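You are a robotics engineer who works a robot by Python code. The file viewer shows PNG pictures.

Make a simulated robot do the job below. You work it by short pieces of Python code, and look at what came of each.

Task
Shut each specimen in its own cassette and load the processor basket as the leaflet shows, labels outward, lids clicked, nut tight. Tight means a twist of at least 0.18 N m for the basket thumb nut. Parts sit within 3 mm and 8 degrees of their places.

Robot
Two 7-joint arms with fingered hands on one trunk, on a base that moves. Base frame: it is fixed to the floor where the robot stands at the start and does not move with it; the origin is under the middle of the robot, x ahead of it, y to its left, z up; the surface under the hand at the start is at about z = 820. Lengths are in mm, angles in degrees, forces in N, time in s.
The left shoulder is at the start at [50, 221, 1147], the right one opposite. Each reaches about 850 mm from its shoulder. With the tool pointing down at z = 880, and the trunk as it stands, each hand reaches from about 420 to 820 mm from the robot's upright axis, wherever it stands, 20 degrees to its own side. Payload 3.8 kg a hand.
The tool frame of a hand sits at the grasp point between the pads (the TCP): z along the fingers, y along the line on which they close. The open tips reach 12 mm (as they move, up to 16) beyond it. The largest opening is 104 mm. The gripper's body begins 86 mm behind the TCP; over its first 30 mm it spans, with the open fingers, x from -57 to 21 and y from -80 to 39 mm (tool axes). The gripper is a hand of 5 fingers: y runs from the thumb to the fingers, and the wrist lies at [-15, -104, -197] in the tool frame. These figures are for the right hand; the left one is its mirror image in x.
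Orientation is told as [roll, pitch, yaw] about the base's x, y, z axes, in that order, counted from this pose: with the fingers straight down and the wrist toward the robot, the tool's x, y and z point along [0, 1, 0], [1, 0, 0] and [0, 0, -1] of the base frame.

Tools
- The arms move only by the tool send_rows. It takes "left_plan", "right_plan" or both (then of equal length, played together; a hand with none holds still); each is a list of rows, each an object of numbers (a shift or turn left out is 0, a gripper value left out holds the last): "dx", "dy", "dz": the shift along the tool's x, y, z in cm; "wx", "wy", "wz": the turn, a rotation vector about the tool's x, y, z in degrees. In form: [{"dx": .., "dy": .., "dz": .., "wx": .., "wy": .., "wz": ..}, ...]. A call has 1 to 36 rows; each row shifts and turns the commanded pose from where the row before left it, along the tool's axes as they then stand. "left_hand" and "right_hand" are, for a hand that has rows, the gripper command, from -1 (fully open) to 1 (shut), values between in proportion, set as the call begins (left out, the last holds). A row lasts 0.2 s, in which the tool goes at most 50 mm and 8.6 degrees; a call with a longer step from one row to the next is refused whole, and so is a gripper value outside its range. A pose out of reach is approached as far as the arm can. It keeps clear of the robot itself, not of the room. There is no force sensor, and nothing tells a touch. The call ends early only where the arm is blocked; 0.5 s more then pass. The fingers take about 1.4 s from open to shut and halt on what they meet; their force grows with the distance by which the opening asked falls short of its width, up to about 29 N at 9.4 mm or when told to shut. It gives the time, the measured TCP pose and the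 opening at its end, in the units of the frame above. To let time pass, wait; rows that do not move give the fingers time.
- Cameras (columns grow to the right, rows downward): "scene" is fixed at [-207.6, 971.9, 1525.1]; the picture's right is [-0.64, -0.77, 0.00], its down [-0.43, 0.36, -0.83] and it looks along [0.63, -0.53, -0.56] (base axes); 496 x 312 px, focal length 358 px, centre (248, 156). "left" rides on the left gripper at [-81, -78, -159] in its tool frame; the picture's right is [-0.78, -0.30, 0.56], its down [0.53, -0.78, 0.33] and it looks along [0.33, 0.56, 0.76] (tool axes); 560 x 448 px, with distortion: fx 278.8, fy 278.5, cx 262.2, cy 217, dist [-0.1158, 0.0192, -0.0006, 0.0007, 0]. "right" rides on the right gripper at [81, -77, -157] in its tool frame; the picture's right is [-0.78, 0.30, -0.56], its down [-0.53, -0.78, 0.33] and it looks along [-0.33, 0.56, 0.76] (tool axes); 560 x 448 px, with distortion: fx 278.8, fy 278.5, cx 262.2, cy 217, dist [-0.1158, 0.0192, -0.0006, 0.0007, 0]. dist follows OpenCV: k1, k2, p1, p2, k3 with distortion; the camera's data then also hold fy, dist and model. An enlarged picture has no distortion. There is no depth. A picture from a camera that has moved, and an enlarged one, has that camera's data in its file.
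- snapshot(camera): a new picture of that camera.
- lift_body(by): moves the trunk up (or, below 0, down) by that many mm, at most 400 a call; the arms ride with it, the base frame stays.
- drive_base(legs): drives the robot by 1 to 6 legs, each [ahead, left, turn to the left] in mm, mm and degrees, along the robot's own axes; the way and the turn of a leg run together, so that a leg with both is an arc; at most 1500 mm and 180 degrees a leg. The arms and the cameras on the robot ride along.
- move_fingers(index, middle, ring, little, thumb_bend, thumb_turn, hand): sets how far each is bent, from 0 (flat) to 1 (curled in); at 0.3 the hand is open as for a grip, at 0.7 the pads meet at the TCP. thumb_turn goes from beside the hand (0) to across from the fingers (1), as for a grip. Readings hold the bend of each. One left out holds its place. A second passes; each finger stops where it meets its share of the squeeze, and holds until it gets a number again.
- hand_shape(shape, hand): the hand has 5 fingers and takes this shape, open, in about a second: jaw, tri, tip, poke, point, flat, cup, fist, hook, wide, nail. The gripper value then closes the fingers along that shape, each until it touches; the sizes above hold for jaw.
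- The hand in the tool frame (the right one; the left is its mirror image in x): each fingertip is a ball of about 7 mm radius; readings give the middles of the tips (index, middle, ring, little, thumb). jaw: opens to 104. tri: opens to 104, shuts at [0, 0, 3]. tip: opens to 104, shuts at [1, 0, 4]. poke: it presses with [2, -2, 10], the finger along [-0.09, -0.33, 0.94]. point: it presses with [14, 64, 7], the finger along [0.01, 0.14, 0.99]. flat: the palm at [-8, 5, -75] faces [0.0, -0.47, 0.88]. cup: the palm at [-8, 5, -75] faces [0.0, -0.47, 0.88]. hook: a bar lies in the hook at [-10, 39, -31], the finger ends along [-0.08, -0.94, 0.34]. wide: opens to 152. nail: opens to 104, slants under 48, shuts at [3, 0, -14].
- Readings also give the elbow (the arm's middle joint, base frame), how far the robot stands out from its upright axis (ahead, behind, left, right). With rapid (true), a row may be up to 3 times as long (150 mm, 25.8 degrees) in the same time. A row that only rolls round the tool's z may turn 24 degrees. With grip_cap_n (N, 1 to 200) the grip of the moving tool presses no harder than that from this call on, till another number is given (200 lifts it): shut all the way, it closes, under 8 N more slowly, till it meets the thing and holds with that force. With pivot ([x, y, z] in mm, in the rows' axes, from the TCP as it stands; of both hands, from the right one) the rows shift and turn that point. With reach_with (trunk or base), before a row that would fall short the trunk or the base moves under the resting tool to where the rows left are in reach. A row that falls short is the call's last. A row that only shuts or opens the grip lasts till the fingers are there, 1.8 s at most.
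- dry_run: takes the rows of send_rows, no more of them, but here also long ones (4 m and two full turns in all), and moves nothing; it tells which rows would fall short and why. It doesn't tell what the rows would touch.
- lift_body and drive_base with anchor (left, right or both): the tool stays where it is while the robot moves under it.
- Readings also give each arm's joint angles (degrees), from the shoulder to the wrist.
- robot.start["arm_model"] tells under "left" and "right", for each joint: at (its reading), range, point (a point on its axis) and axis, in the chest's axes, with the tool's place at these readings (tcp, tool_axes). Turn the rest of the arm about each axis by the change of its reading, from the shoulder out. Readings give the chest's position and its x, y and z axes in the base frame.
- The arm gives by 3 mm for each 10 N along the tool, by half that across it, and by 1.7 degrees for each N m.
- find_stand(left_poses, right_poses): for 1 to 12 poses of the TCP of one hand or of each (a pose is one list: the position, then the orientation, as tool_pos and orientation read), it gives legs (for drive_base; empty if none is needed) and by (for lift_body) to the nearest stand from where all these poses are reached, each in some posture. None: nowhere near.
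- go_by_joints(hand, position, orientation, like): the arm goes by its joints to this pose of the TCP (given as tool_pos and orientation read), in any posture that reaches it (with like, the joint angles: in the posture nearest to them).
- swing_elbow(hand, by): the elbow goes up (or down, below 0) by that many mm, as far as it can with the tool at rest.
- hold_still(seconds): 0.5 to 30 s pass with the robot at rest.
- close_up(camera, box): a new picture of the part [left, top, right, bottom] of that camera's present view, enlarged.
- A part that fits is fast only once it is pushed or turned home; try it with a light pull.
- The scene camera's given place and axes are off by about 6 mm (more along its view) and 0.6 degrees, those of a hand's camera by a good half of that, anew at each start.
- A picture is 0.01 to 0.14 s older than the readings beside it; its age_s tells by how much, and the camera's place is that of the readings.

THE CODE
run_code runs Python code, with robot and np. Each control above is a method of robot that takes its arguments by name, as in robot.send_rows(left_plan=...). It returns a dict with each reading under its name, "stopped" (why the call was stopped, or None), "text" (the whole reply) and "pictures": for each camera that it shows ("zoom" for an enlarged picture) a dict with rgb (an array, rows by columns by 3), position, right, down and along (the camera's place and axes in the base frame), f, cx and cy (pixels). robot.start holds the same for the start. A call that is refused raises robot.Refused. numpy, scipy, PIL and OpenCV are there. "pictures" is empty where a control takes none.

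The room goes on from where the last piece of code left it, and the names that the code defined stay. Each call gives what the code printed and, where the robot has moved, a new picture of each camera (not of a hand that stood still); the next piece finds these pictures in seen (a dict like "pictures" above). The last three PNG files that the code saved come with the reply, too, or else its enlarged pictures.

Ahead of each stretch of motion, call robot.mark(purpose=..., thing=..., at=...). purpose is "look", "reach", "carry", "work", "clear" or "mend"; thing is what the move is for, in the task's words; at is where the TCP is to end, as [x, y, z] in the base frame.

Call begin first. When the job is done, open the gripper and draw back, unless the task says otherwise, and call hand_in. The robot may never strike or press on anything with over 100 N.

Request:
begin()

```text
The code runs in /workdir/runs/start0.
clock: 0.0
left_tool_pos: [506.3, 240.5, 1100.7]
left_orientation: [0.0, -0.1, 0.1]
left_opening: 103.7
left_shape: jaw
left_bend: [0.3, 0.3, 0.3, 0.3, 0.3, 0.97]
left_fingertips: [[-5.6, 58.3, 3.7], [10.4, 58.7, 3.1], [28.2, 59.9, -0.1], [42.9, 57.5, -18.8], [0.0, -58.9, 1.6]]
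left_joint angles: [69.2, 48.7, -26.8, 114.9, 56.7, -107.7, 38.0]
left_elbow: [242.6, 430.7, 1074.2]
right_tool_pos: [472.3, -153.5, 1096.6]
right_orientation: [0.0, -0.1, -0.1]
right_opening: 103.6
right_shape: jaw
right_bend: [0.3, 0.3, 0.3, 0.3, 0.3, 0.97]
right_fingertips: [[6.1, 57.7, 4.2], [-11.5, 59.5, 4.6], [-28.1, 58.9, -0.7], [-43.2, 57.2, -18.8], [-0.1, -59.1, 2.1]]
right_joint angles: [89.7, 51.0, -53.6, 121.9, -113.8, 102.3, -120.6]
right_elbow: [253.6, -432.6, 1137.7]
trunk travel left (down, up): [-225.0, 231.0]
robot x, y, heading: [0.2, 0.9, -0.1]
stands out: [583.0, 316.0, 512.0, 508.0]
chest position: [11.9, -0.2, 1153.1]
chest axes: [[0.99, 0.0, -0.1411], [0.0, 1.0, 0.0], [0.1411, 0.0, 0.99]]
at 0 s; pictures: scene, right, left
```

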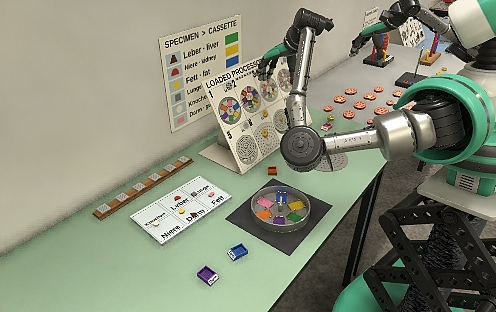

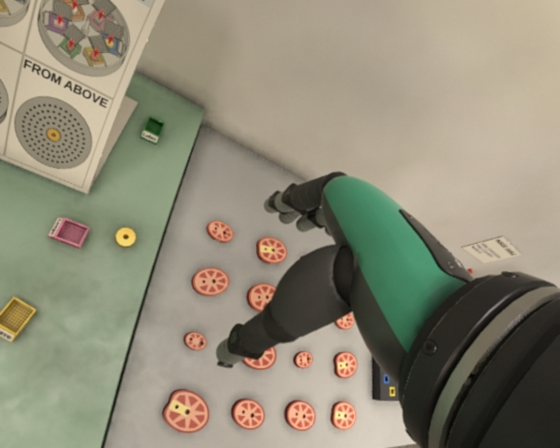

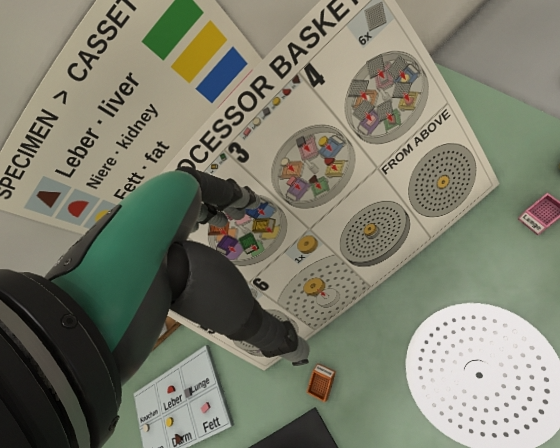

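```python
from PIL import Image
import os
print(robot.start.keys())
def save(p,name):
    Image.fromarray(p['rgb']).save(name)
def zoom(cam,box,name):
    r=robot.close_up(camera=cam,box=box)
    p=r['pictures']['zoom']
    save(p,name)
    return p
z1=zoom('scene',[150,10,260,140],'z1.png')
z2=zoom('scene',[195,55,305,180],'z2.png')
z3=zoom('scene',[120,165,240,255],'z3.png')
print(z1['rgb'].shape, {k:v for k,v in z1.items() if k!='rgb'})
print(robot.start['arm_model'])
```

```text
dict_keys(['stopped', 'text', 'clock', 'left_tool_pos', 'left_orientation', 'left_opening', 'left_shape', 'left_bend', 'left_fingertips', 'left_joint angles', 'left_elbow', 'right_tool_pos', 'right_orientation', 'right_opening', 'right_shape', 'right_bend', 'right_fingertips', 'right_joint angles', 'right_elbow', 'trunk travel left (down, up)', 'robot x, y, heading', 'stands out', 'chest position', 'chest axes', 'pictures', 'arm_model'])
(312, 496, 3) {'position': array([-207.6,  971.9, 1525.1]), 'right': array([-0.6438, -0.7652,  0.    ]), 'down': array([-0.4317,  0.3632, -0.8256]), 'along': array([ 0.6318, -0.5315, -0.5642]), 'f': 859.1, 'cx': 351.2, 'cy': 350.4, 'age_s': 0.08}
{'left': {'at': [69.17, 48.69, -26.75, 114.94, 56.69, -107.73, 37.98], 'range': [[-66.0, 170.0], [-23.0, 147.0], [-147.0, 147.0], [2.0, 144.0], [-164.0, 164.0], [-115.0, 115.0], [-172.0, 172.0]], 'point': [[39.7, 152.1, 0.2], [39.7, 221.1, 0.2], [93.7, 286.9, -20.3], [238.6, 431.6, -47.1], [296.0, 386.6, 33.8], [366.1, 255.8, 200.4], [405.0, 255.8, 161.6]], 'axis': [[0.0, -1.0, 0.0], [0.3554, 0.0, 0.9347], [-0.617, -0.7511, 0.2346], [0.467, -0.5895, -0.6592], [-0.3142, 0.5862, -0.7468], [-0.4343, -0.7882, -0.436], [-0.7084, 0.0, 0.7058]], 'slides': [False, False, False, False, False, False, False], 'tcp': [497.3, 240.8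, 19.9], 'tool_axes': [[0.0, 1.0, 0.0], [0.99, 0.0, 0.141], [0.141, 0.0, -0.99]]}, 'right': {'at': [89.73, 51.0, -53.62, 121.94, -113.81, 102.29, -120.56], 'range': [[-66.0, 170.0], [-23.0, 147.0], [-147.0, 147.0], [2.0, 144.0], [-164.0, 164.0], [-115.0, 115.0], [-172.0, 172.0]], 'point': [[39.7, -152.1, 0.2], [39.7, -221.1, 0.2], [94.8, -289.2, 0.0], [242.0, -433.1, 16.9], [288.7, -356.4, 78.8], [333.3, -168.8, 190.8], [372.3, -168.8, 152.0]], 'axis': [[0.0, -1.0, 0.0], [-0.0044, 0.0, -1.0], [0.6293, -0.7771, -0.0028], [-0.4574, -0.3733, 0.8071], [0.2002, 0.8411, 0.5024], [-0.6081, 0.5087, -0.6095], [0.708, 0.0003, -0.7062]], 'slides': [False, False, False, False, False, False, False], 'tcp': [464.4, -153.7, 10.2], 'tool_axes': [[0.0001, 1.0, 0.0005], [0.9901, -0.0002, 0.1405], [0.1405, 0.0005, -0.9901]]}}
at 0 s; pictures: z1.png, z2.png, z3.png
```

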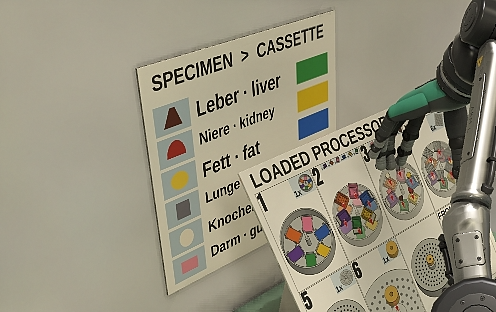

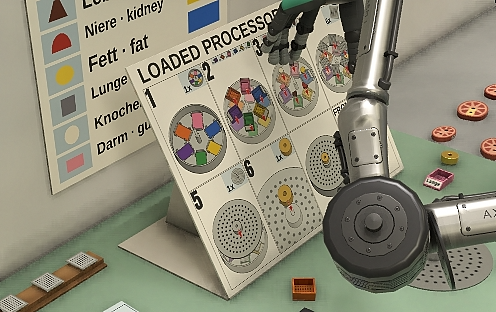

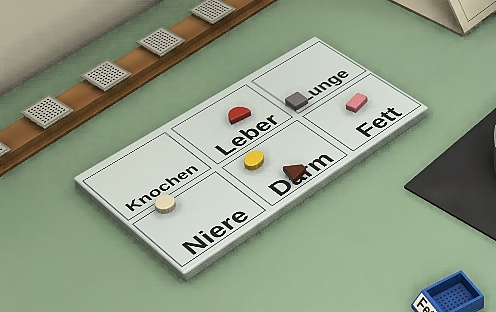

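```python
z1=zoom('scene',[235,175,325,245],'z1.png')
z2=zoom('left',[190,100,400,290],'z2.png')
z3=zoom('left',[310,0,500,230],'z3.png')
print(z2['rgb'].shape, {k:v for k,v in z2.items() if k!='rgb'})
```

```text
(445, 560, 3) {'position': array([ 428.8,  159. , 1261.4]), 'right': array([-0.2971, -0.7758, -0.5567]), 'down': array([-0.7767,  0.5355, -0.3316]), 'along': array([ 0.5553,  0.3339, -0.7616]), 'f': 624.2, 'cx': 201.2, 'cy': 275.3, 'age_s': 0.051}
at 0 s; pictures: z1.png, z2.png, z3.png
```

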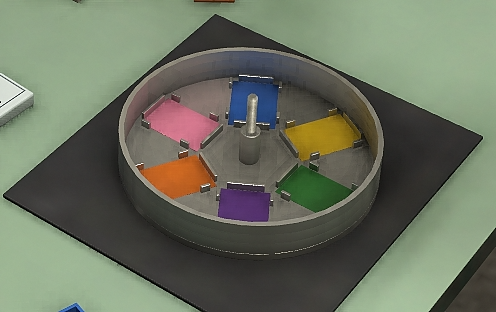

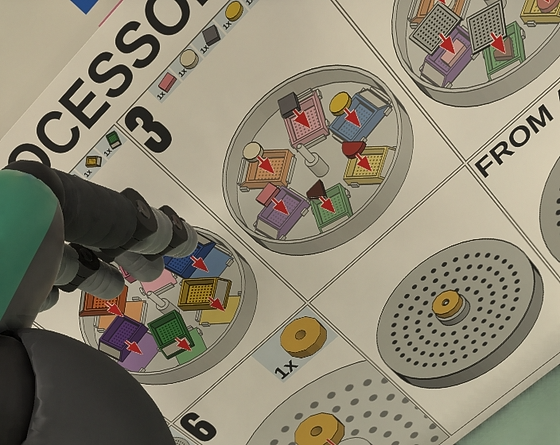

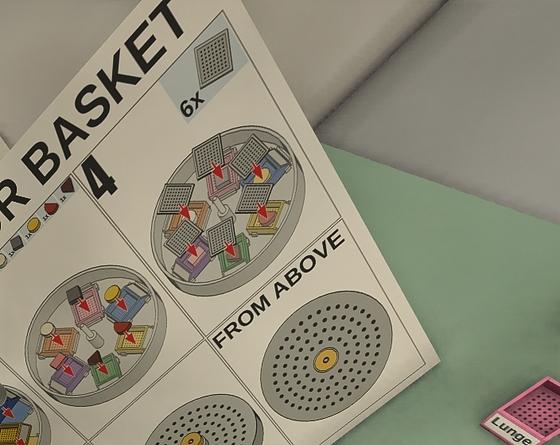

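```python
def zoomS(cam,box,name,s=2):
    r=robot.close_up(camera=cam,box=box)
    p=r['pictures']['zoom']
    im=Image.fromarray(p['rgb']); im=im.resize((im.width*s,im.height*s),Image.LANCZOS); im.save(name)
    return p
z1=zoomS('left',[268,118,362,212],'z1.png')
z2=zoomS('left',[335,45,435,145],'z2.png')
z3=zoomS('scene',[205,75,288,127],'z3.png')
```

```text
at 0 s; pictures: z1.png, z2.png, z3.png
```

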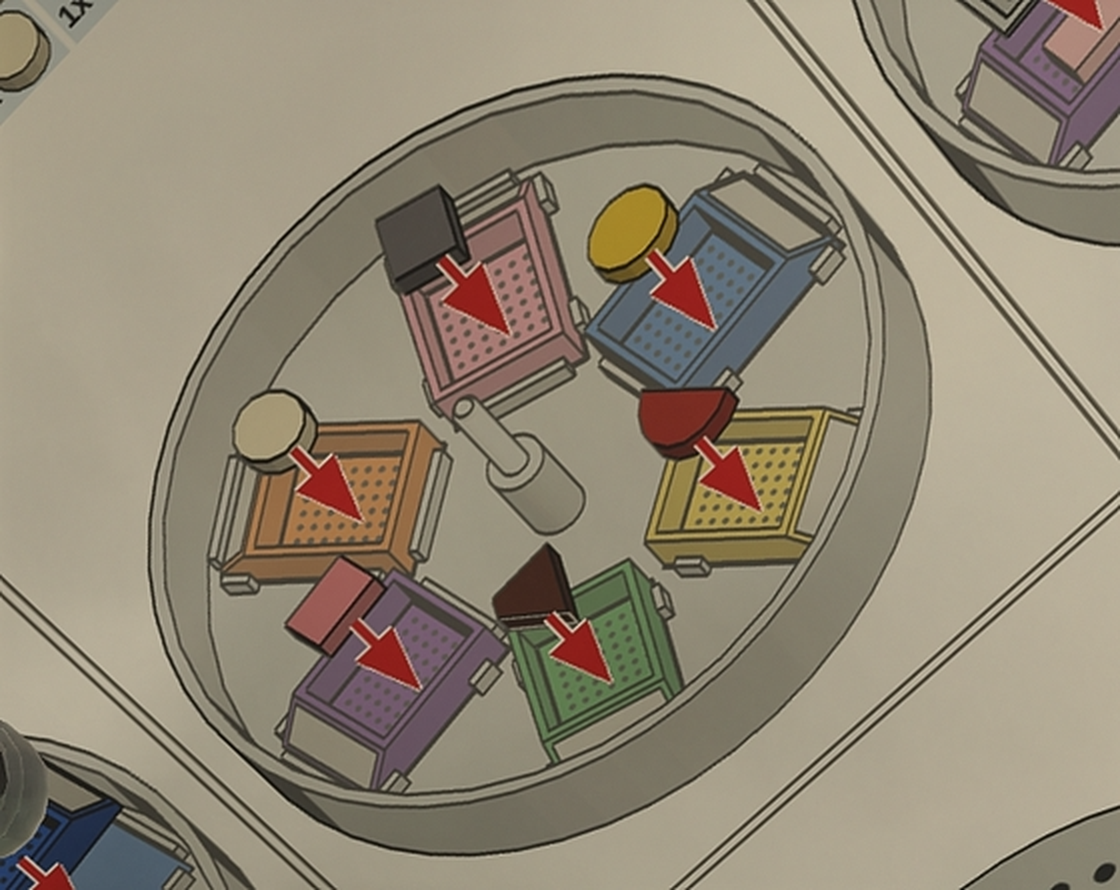

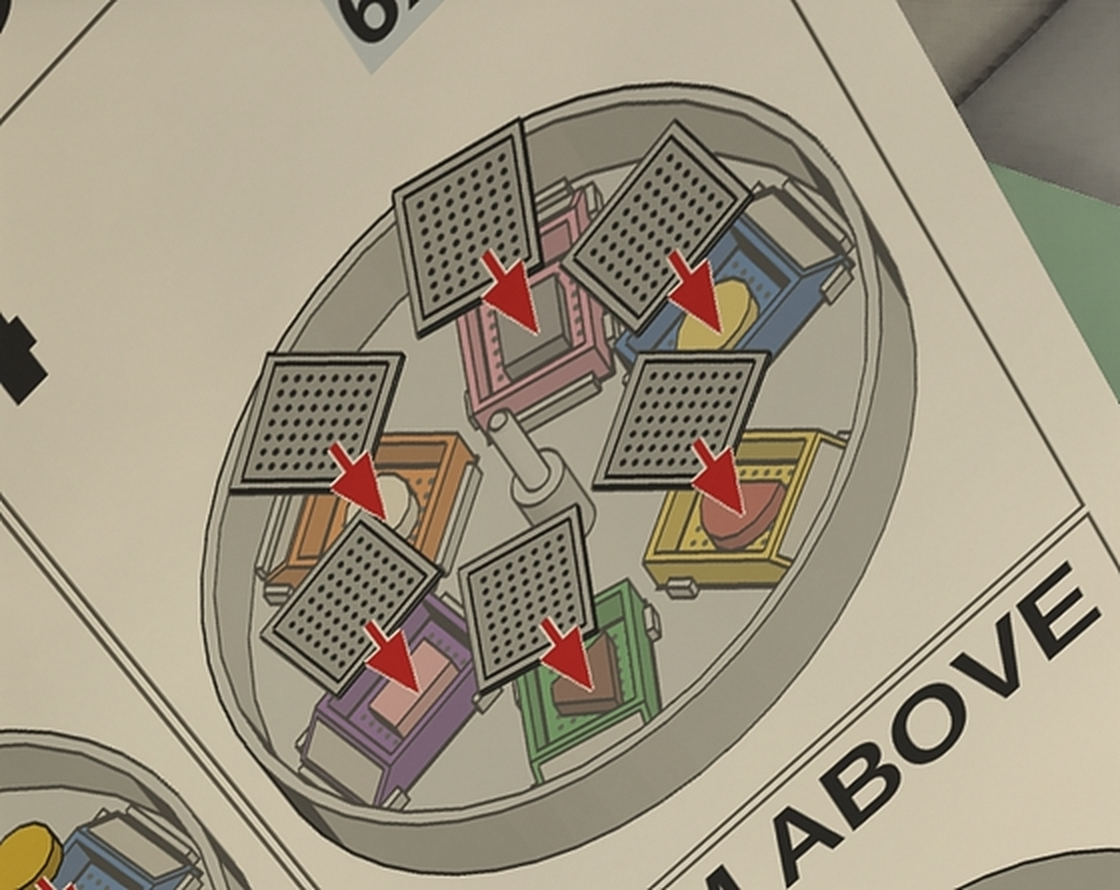

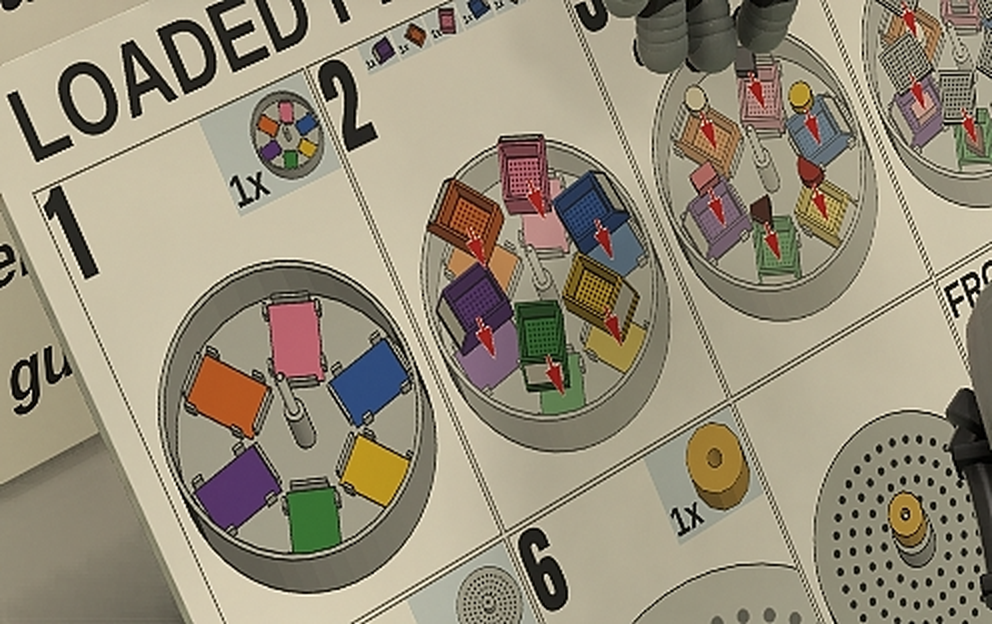

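```python
z1=zoomS('scene',[215,115,298,167],'z1.png')
z2=zoomS('left',[200,180,300,280],'z2.png')
z3=zoomS('left',[260,220,380,330],'z3.png')
```

```text
at 0 s; pictures: z1.png, z2.png, z3.png
```

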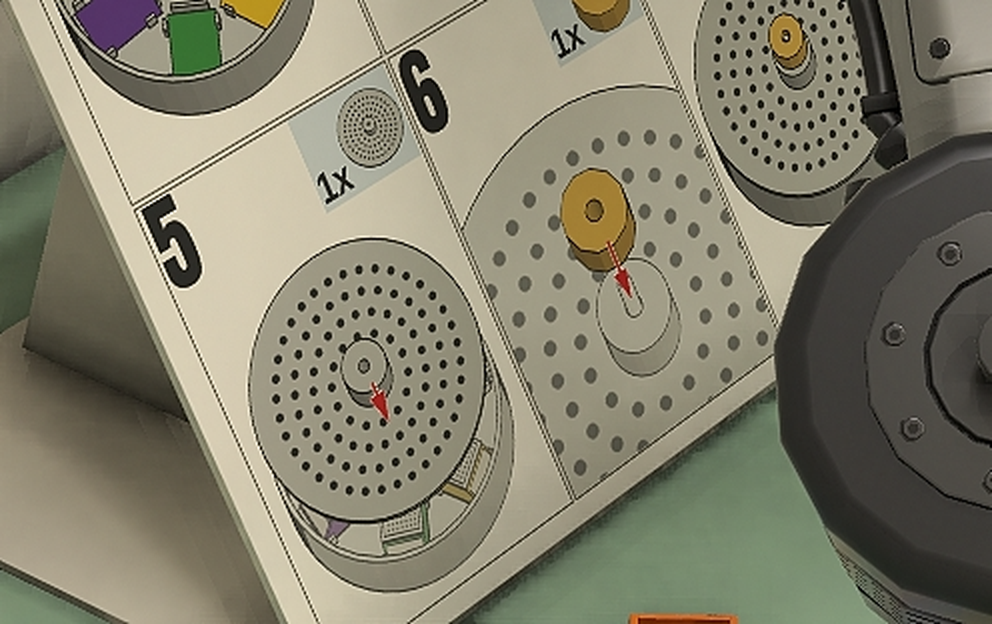

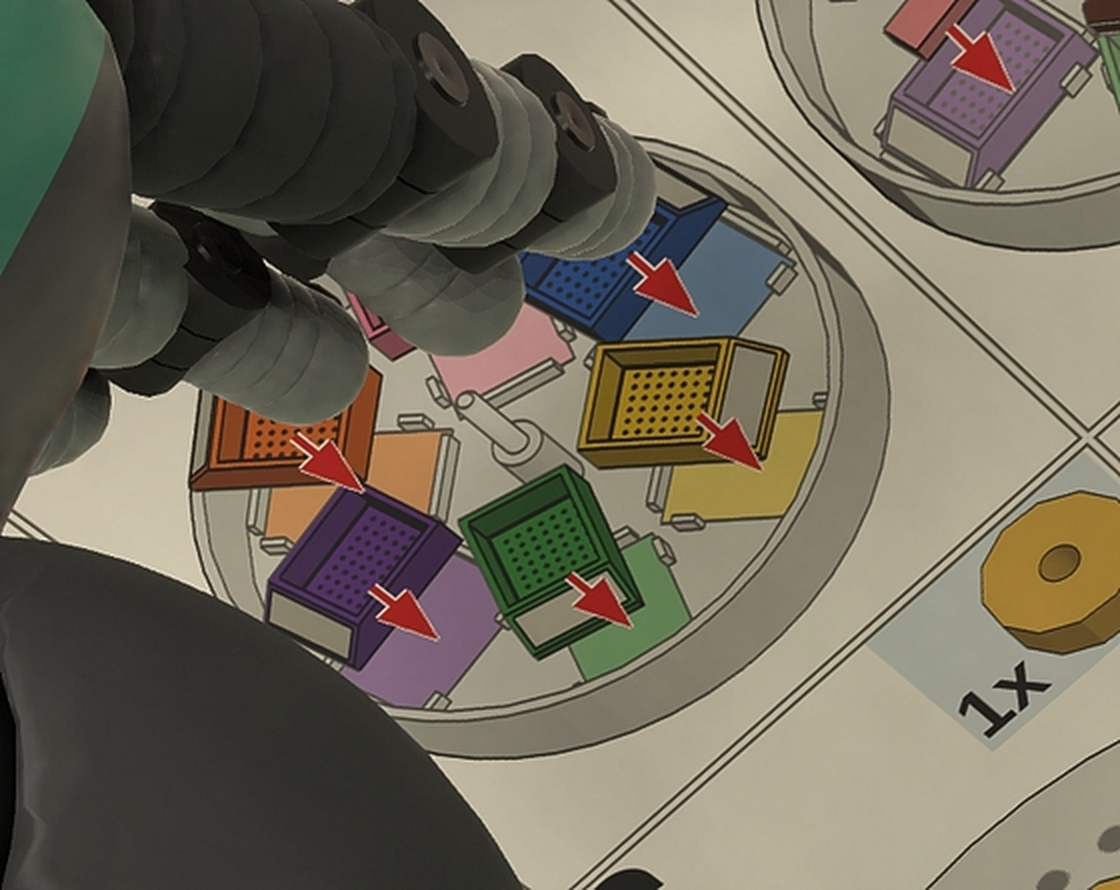

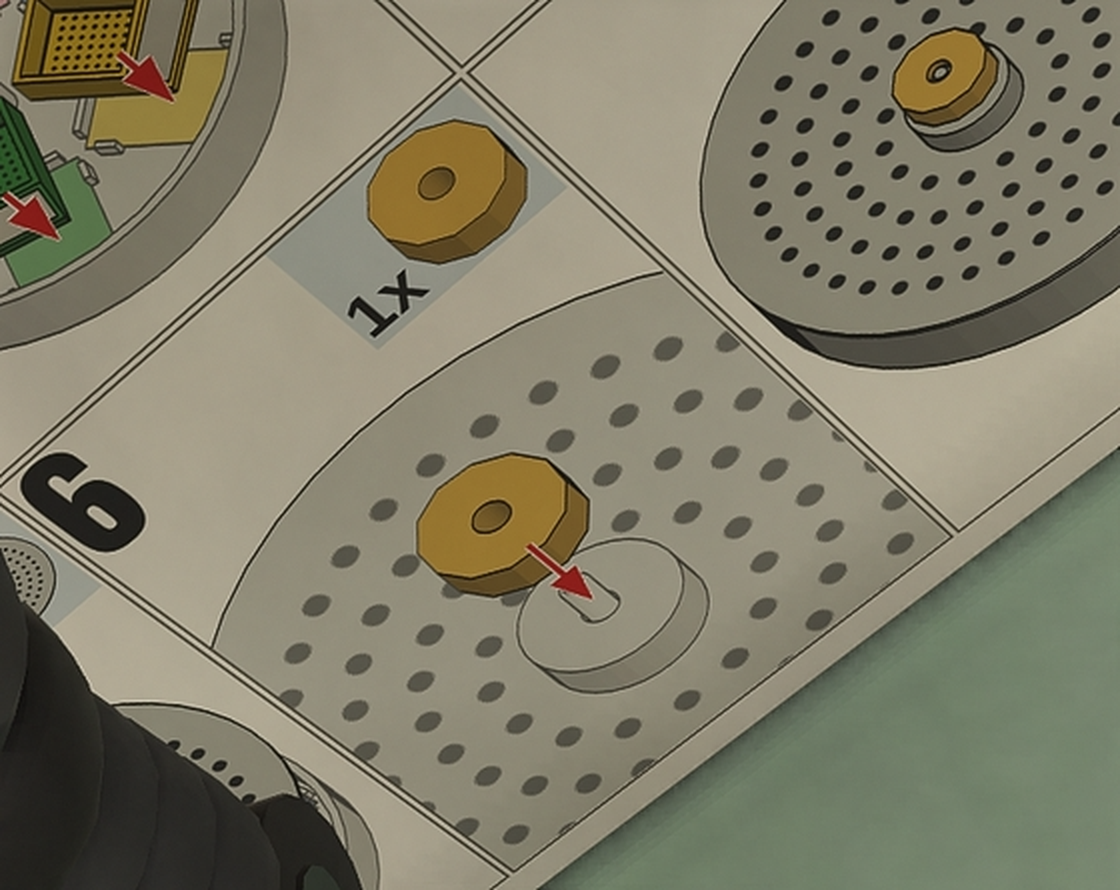

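```python
z1=zoomS('scene',[180,238,263,290],'z1.png')
z2=zoomS('scene',[85,170,168,222],'z2.png')
z3=zoomS('scene',[135,145,218,197],'z3.png')
```

```text
at 0 s; pictures: z1.png, z2.png, z3.png
```

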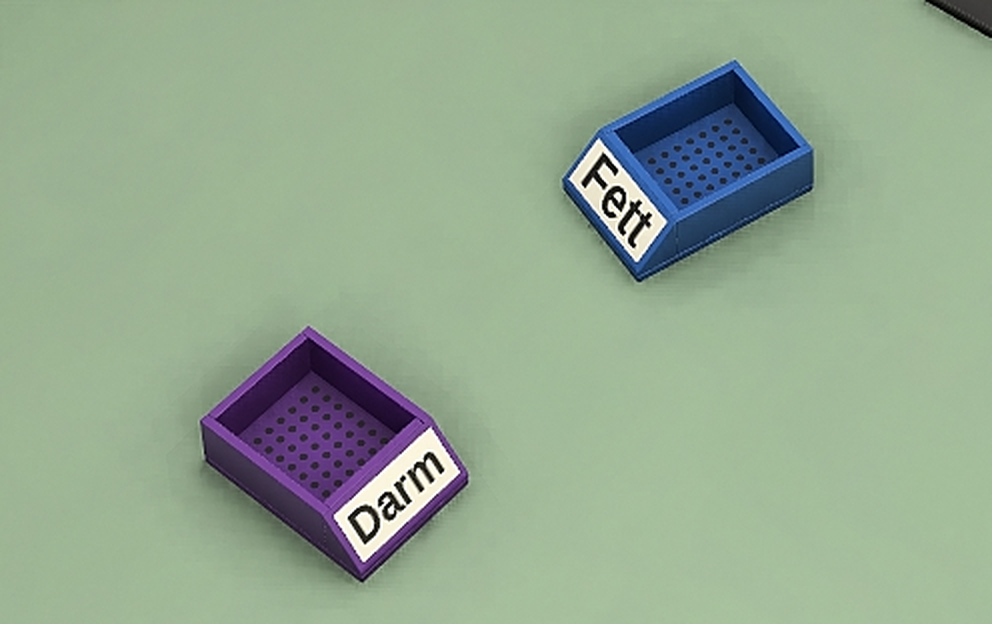

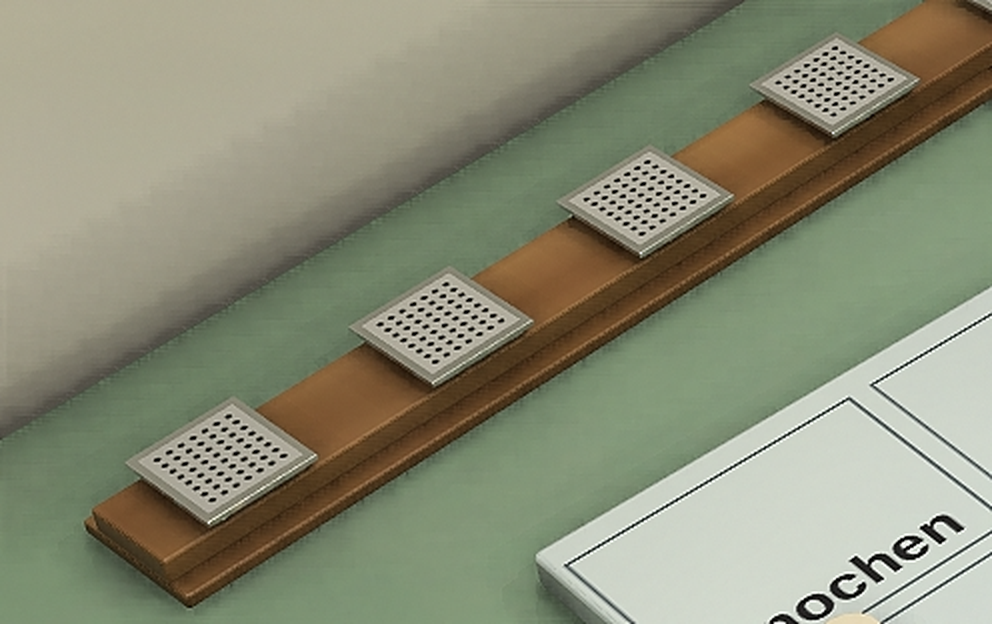

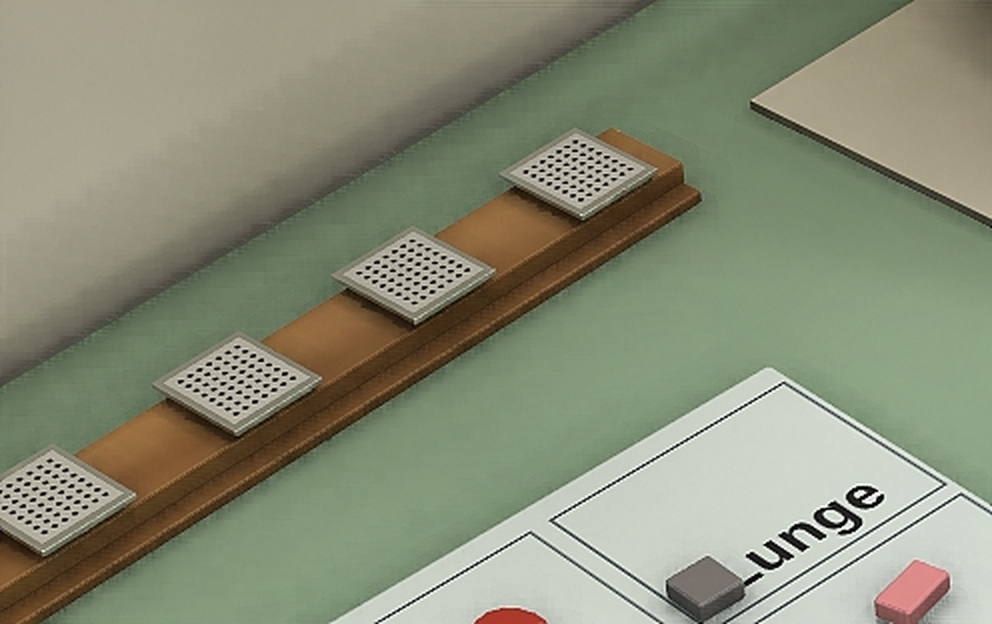

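```python
z1=zoomS('right',[40,190,150,278],'z1.png')
z2=zoomS('right',[0,280,93,355],'z2.png')
z3=zoomS('right',[105,90,198,165],'z3.png')
```

```text
at 0 s; pictures: z1.png, z2.png, z3.png
```

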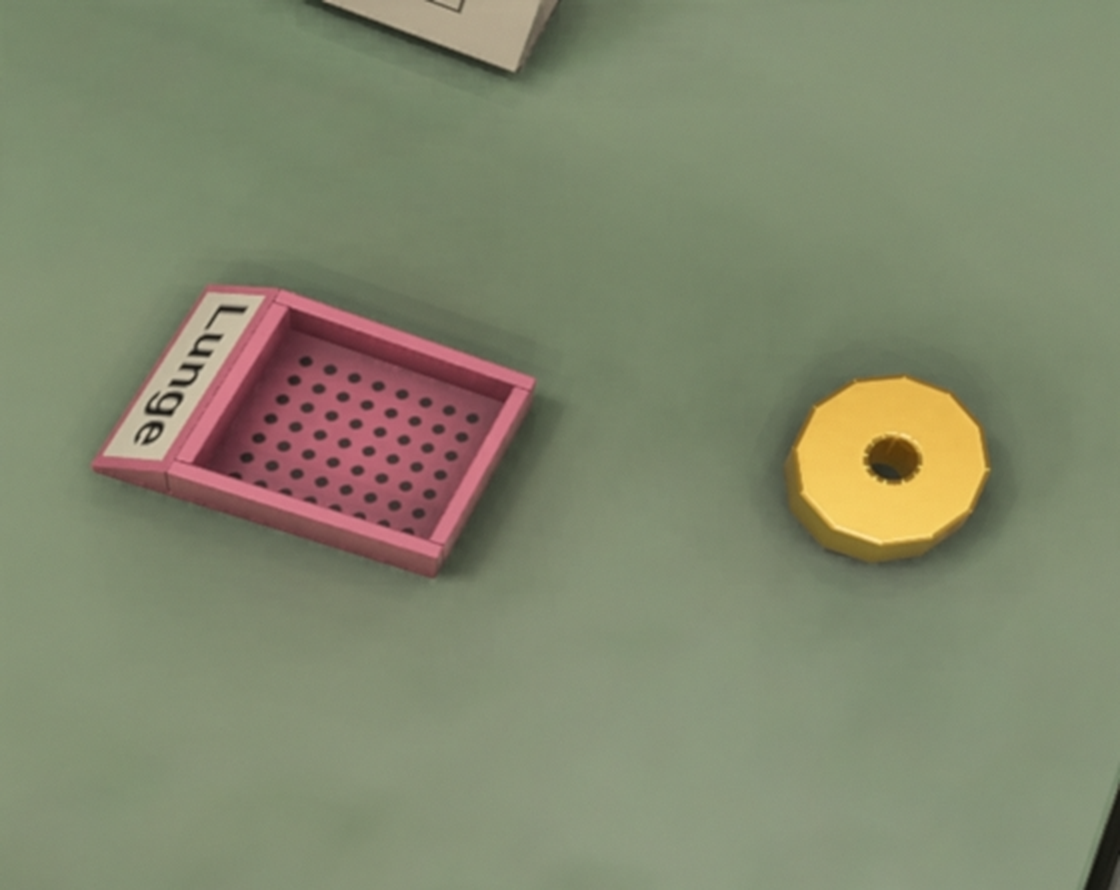

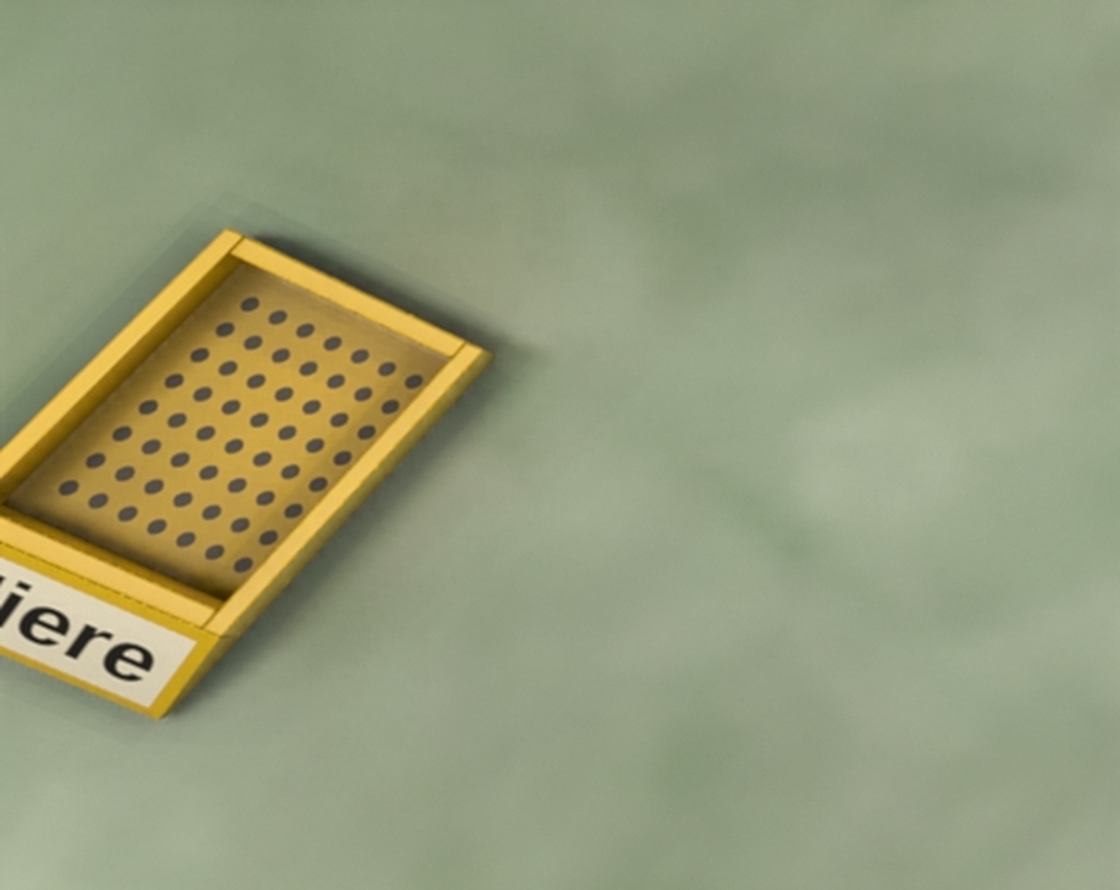

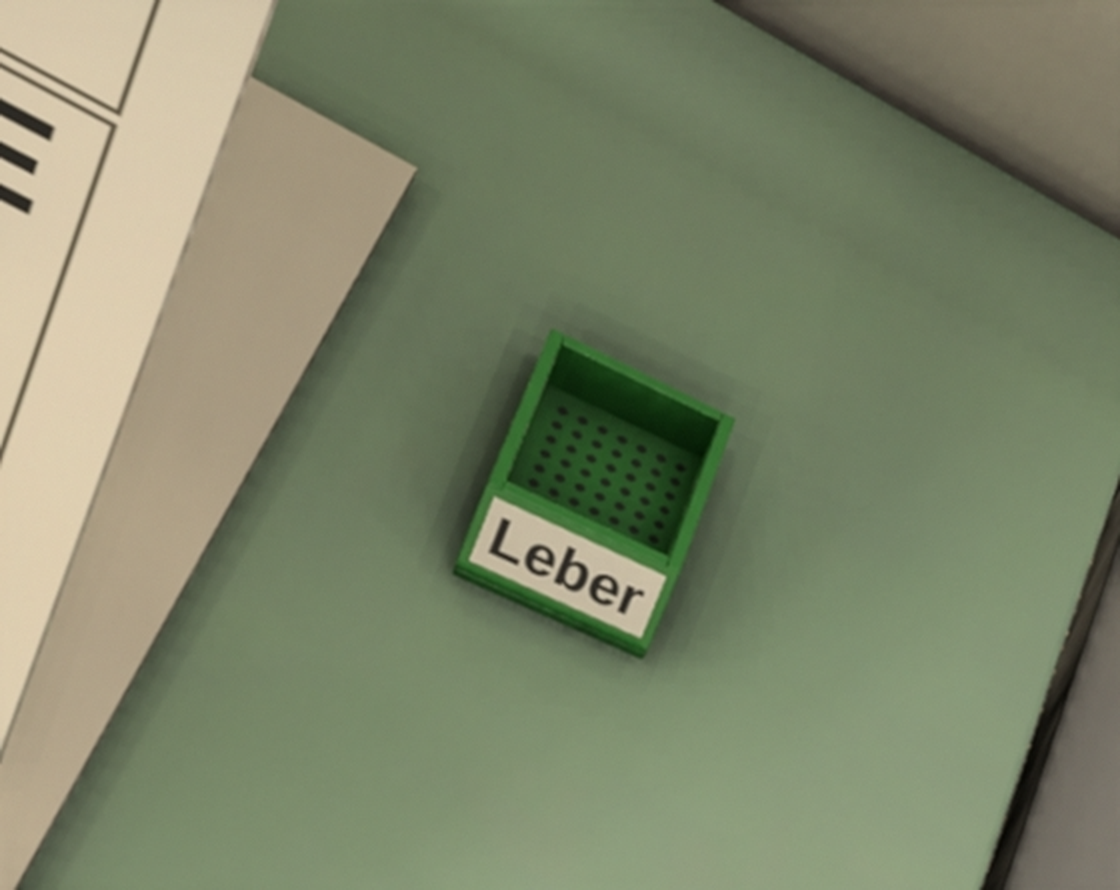

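```python
z1=zoomS('left',[275,345,368,420],'z1.png')
z2=zoomS('left',[390,290,560,448],'z2.png')
z3=zoomS('left',[125,345,245,448],'z3.png')
```

```text
at 0 s; pictures: z1.png, z2.png, z3.png
```

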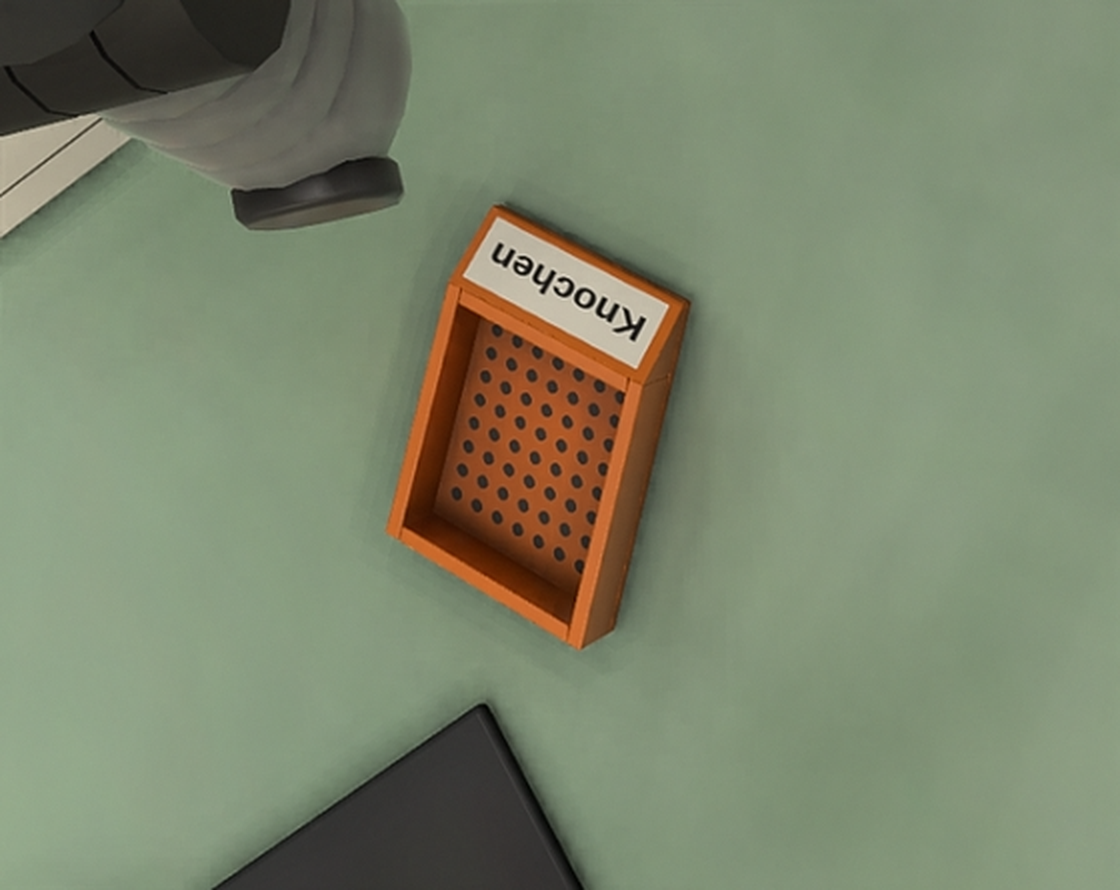

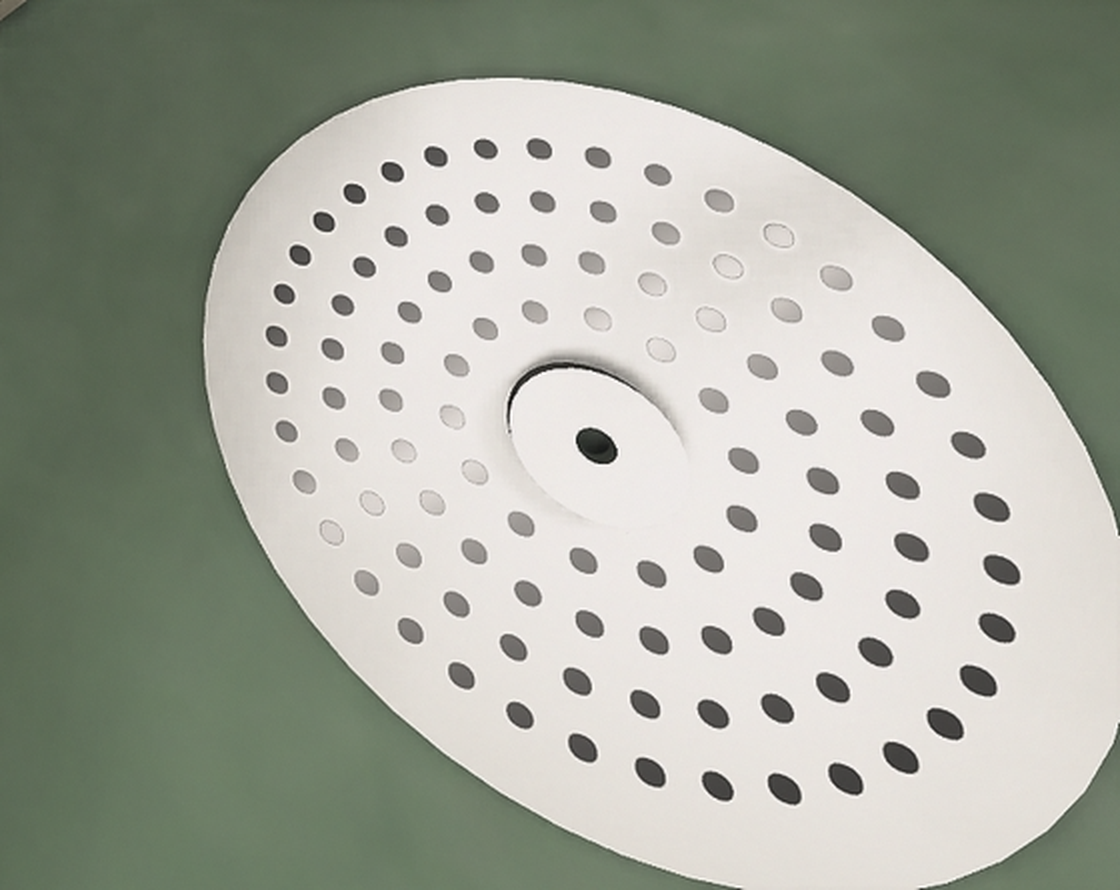

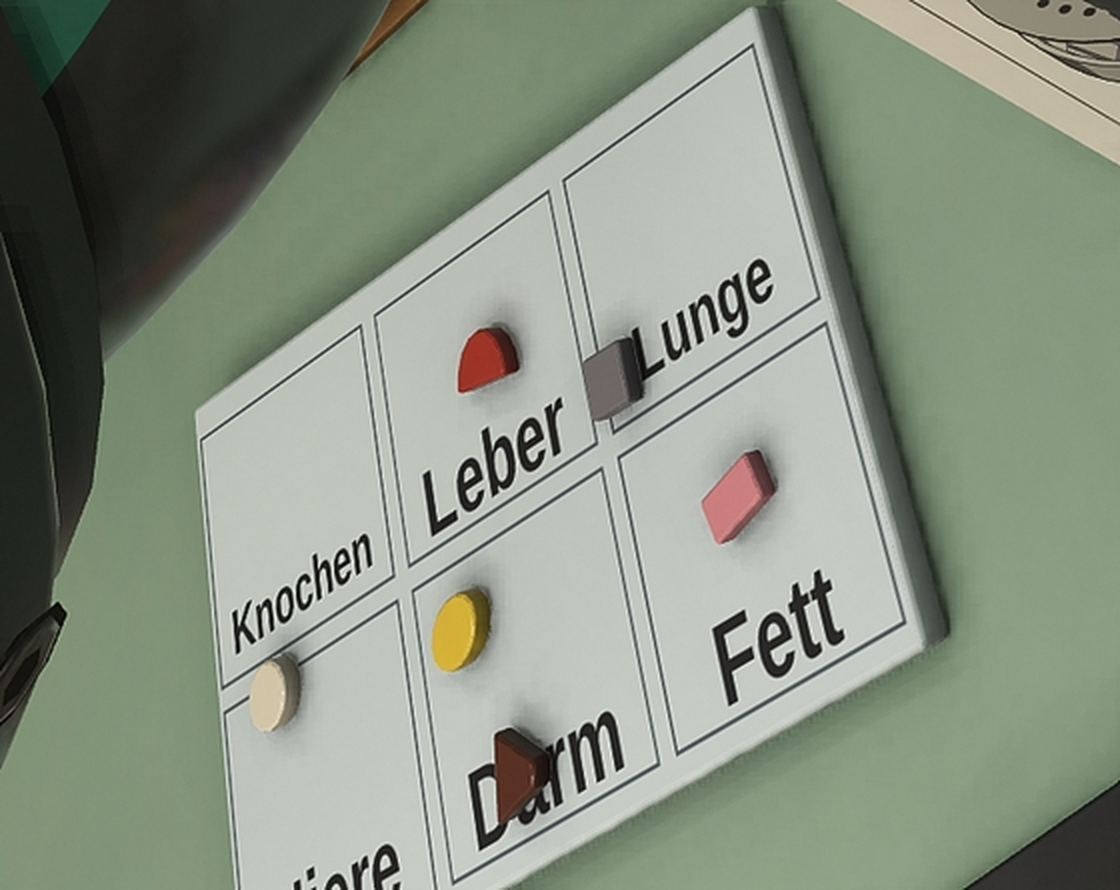

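```python
import cv2
from scipy.spatial.transform import Rotation as Rot
from scipy.optimize import least_squares
S0=robot.start['pictures']
print({k:(v if k!='rgb' else None) for k,v in S0['left'].items()})
print({k:(v if k!='rgb' else None) for k,v in S0['right'].items()})
def ray(p,u,v):
    x=(u-p['cx'])/p['f']; y=(v-p['cy'])/p.get('fy',p['f'])
    if 'dist' in p and p['dist'] is not None:
        K=np.array([[p['f'],0,p['cx']],[0,p.get('fy',p['f']),p['cy']],[0,0,1]])
        x,y=cv2.undistortPointsIter(np.array([[[u,v]]],float),K,np.array(p['dist'],float),None,None,(3,50,1e-9))[0,0]
    d=x*np.array(p['right'])+y*np.array(p['down'])+np.array(p['along'])
    return np.array(p['position'],float),d/np.linalg.norm(d)
def onz(p,u,v,z):
    o,d=ray(p,u,v); return o+d*(z-o[2])/d[2]
def proj(p,P):
    P=np.atleast_2d(P)-np.array(p['position'])
    x=P@np.array(p['right']); y=P@np.array(p['down']); z=P@np.array(p['along'])
    x=x/z;y=y/z
    if 'dist' in p and p['dist'] is not None:
        k1,k2,p1,p2,k3=p['dist']; r2=x*x+y*y; f=1+k1*r2+k2*r2**2+k3*r2**3
        x,y=x*f+2*p1*x*y+p2*(r2+2*x*x), y*f+p1*(r2+2*y*y)+2*p2*x*y
    return np.stack([x*p['f']+p['cx'],y*p.get('fy',p['f'])+p['cy']],1)
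np.set_printoptions(precision=1,suppress=True,linewidth=160)
sc=S0['scene']
for n,(u,v) in dict(purple=(207,276),blue=(238,252),orange=(272,171),basket=(281,215),mat1=(225,218),mat2=(290,255),mat3=(333,206),mat4=(274,178),lid1=(103,210),lid6=(183,161),board1=(130,217),board2=(162,245),board3=(232,197),board4=(199,176),pink=(327,127),nut=(331,119),cover=(333,160),edge1=(270,310),edge2=(386,165),leafL=(241,174),wall=(0,257),wall2=(200,140)).items():
    print(n,onz(sc,u,v,820))
for n,(u,v) in dict(orange=(321,384),cover=(479,375),pink=(540,214),mat4=(316,408),leafL=(265,370),leafR=(499,183)).items():
    print('L',n,onz(S0['left'],u,v,820))
for n,(u,v) in dict(pink=(70,232),nut=(125,237),green=(152,130),yellow=(14,319),leafR=(88,192),edge=(202,125),edge2=(105,445)).items():
    print('R',n,onz(S0['right'],u,v,820))
```

```text
{'position': array([ 428.8,  159. , 1261.4]), 'right': array([-0.2971, -0.7758, -0.5567]), 'down': array([-0.7767,  0.5355, -0.3316]), 'along': array([ 0.5553,  0.3339, -0.7616]), 'f': 278.8, 'cx': 262.2, 'cy': 217.0, 'fy': 278.5, 'dist': array([-0.1158,  0.0192, -0.0006,  0.0007,  0.    ]), 'model': 'radial', 'age_s': 0.051, 'rgb': None}
{'position': array([ 395.2,  -73.2, 1254.3]), 'right': array([ 0.2963, -0.7766,  0.556 ]), 'down': array([-0.7772, -0.5343, -0.3322]), 'along': array([ 0.5551, -0.3337, -0.762 ]), 'f': 278.8, 'cx': 262.2, 'cy': 217.0, 'fy': 278.5, 'dist': array([-0.1158,  0.0192, -0.0006,  0.0007,  0.    ]), 'model': 'radial', 'age_s': 0.052, 'rgb': None}
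purple [262.6 701.9 820. ]
blue [271.6 601.5 820. ]
orange [464.2 303.6 820. ]
basket [297.1 426.  820. ]
mat1 [389.  553.8 820. ]
mat2 [181.  508.6 820. ]
mat3 [226.7 284.5 820. ]
mat4 [432.8 324.3 820. ]
lid1 [639.5 801.3 820. ]
lid6 [702.  497.4 820. ]
board1 [563.1 754.5 820. ]
board2 [414.7 736.1 820. ]
board3 [446.5 484.2 820. ]
board4 [596.3 502.4 820. ]
pink [536.3 -62.9 820. ]
nut [ 568.6 -127.3  820. ]
cover [375.3  99.9 820. ]
edge1 [104.1 648.1 820. ]
edge2 [241.7 -13.4 820. ]
leafL [517.2 391.9 820. ]
wall [ 638.  1061.4  820. ]
wall2 [778.5 376.7 820. ]
L orange [428.8 360.7 820. ]
L cover [368.7 158.7 820. ]
L pink [502.3 -14.5 820. ]
L mat4 [399.9 382.5 820. ]
L leafL [479.3 450.4 820. ]
L leafR [565.7  -4.5 820. ]
R pink [502.5   1.4 820. ]
R nut [536.2 -64.8 820. ]
R green [732.3   3.1 820. ]
R yellow [376.4  -6.3 820. ]
R leafR [567.   16.6 820. ]
R edge [817.5 -63.7 820. ]
R edge2 [ 286.5 -174.5  820. ]
at 0 s; pictures: none, as the robot has not moved
```

```python
PICS={}
def tool_R(ori):
    R0=np.array([[0,1,0],[1,0,0],[0,0,-1]],float).T
    return Rot.from_euler('xyz',ori,degrees=True).as_matrix()@R0
last=robot.start
def Z(cam,box,key,s=2,show=True):
    r=robot.close_up(camera=cam,box=[float(b) for b in box])
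    p=dict(r['pictures']['zoom']); p['cam']=cam
    if cam!='scene':
        src=r if (cam+'_tool_pos') in r else last
        p['tp']=np.array(src[cam+'_tool_pos']); p['to']=np.array(src[cam+'_orientation'])
    PICS[key]=p
    if show:
        im=Image.fromarray(p['rgb']); im=im.resize((im.width*s,im.height*s),Image.LANCZOS); im.save(key+'.png')
    return p
r=robot.close_up(camera='left',box=[470,160,560,240]); print(r.keys()); print(r['text'])
Z('left',[467,165,560,240],'L0a')
Z('right',[30,175,140,263],'R0a')
Z('scene',[290,100,373,152],'S0a')
```

```text
dict_keys(['stopped', 'text', '4.63 times; it has an f, cx and cy of its own', 'pictures'])
4.63 times; it has an f, cx and cy of its own
at 0 s; pictures: L0a.png, R0a.png, S0a.png
```

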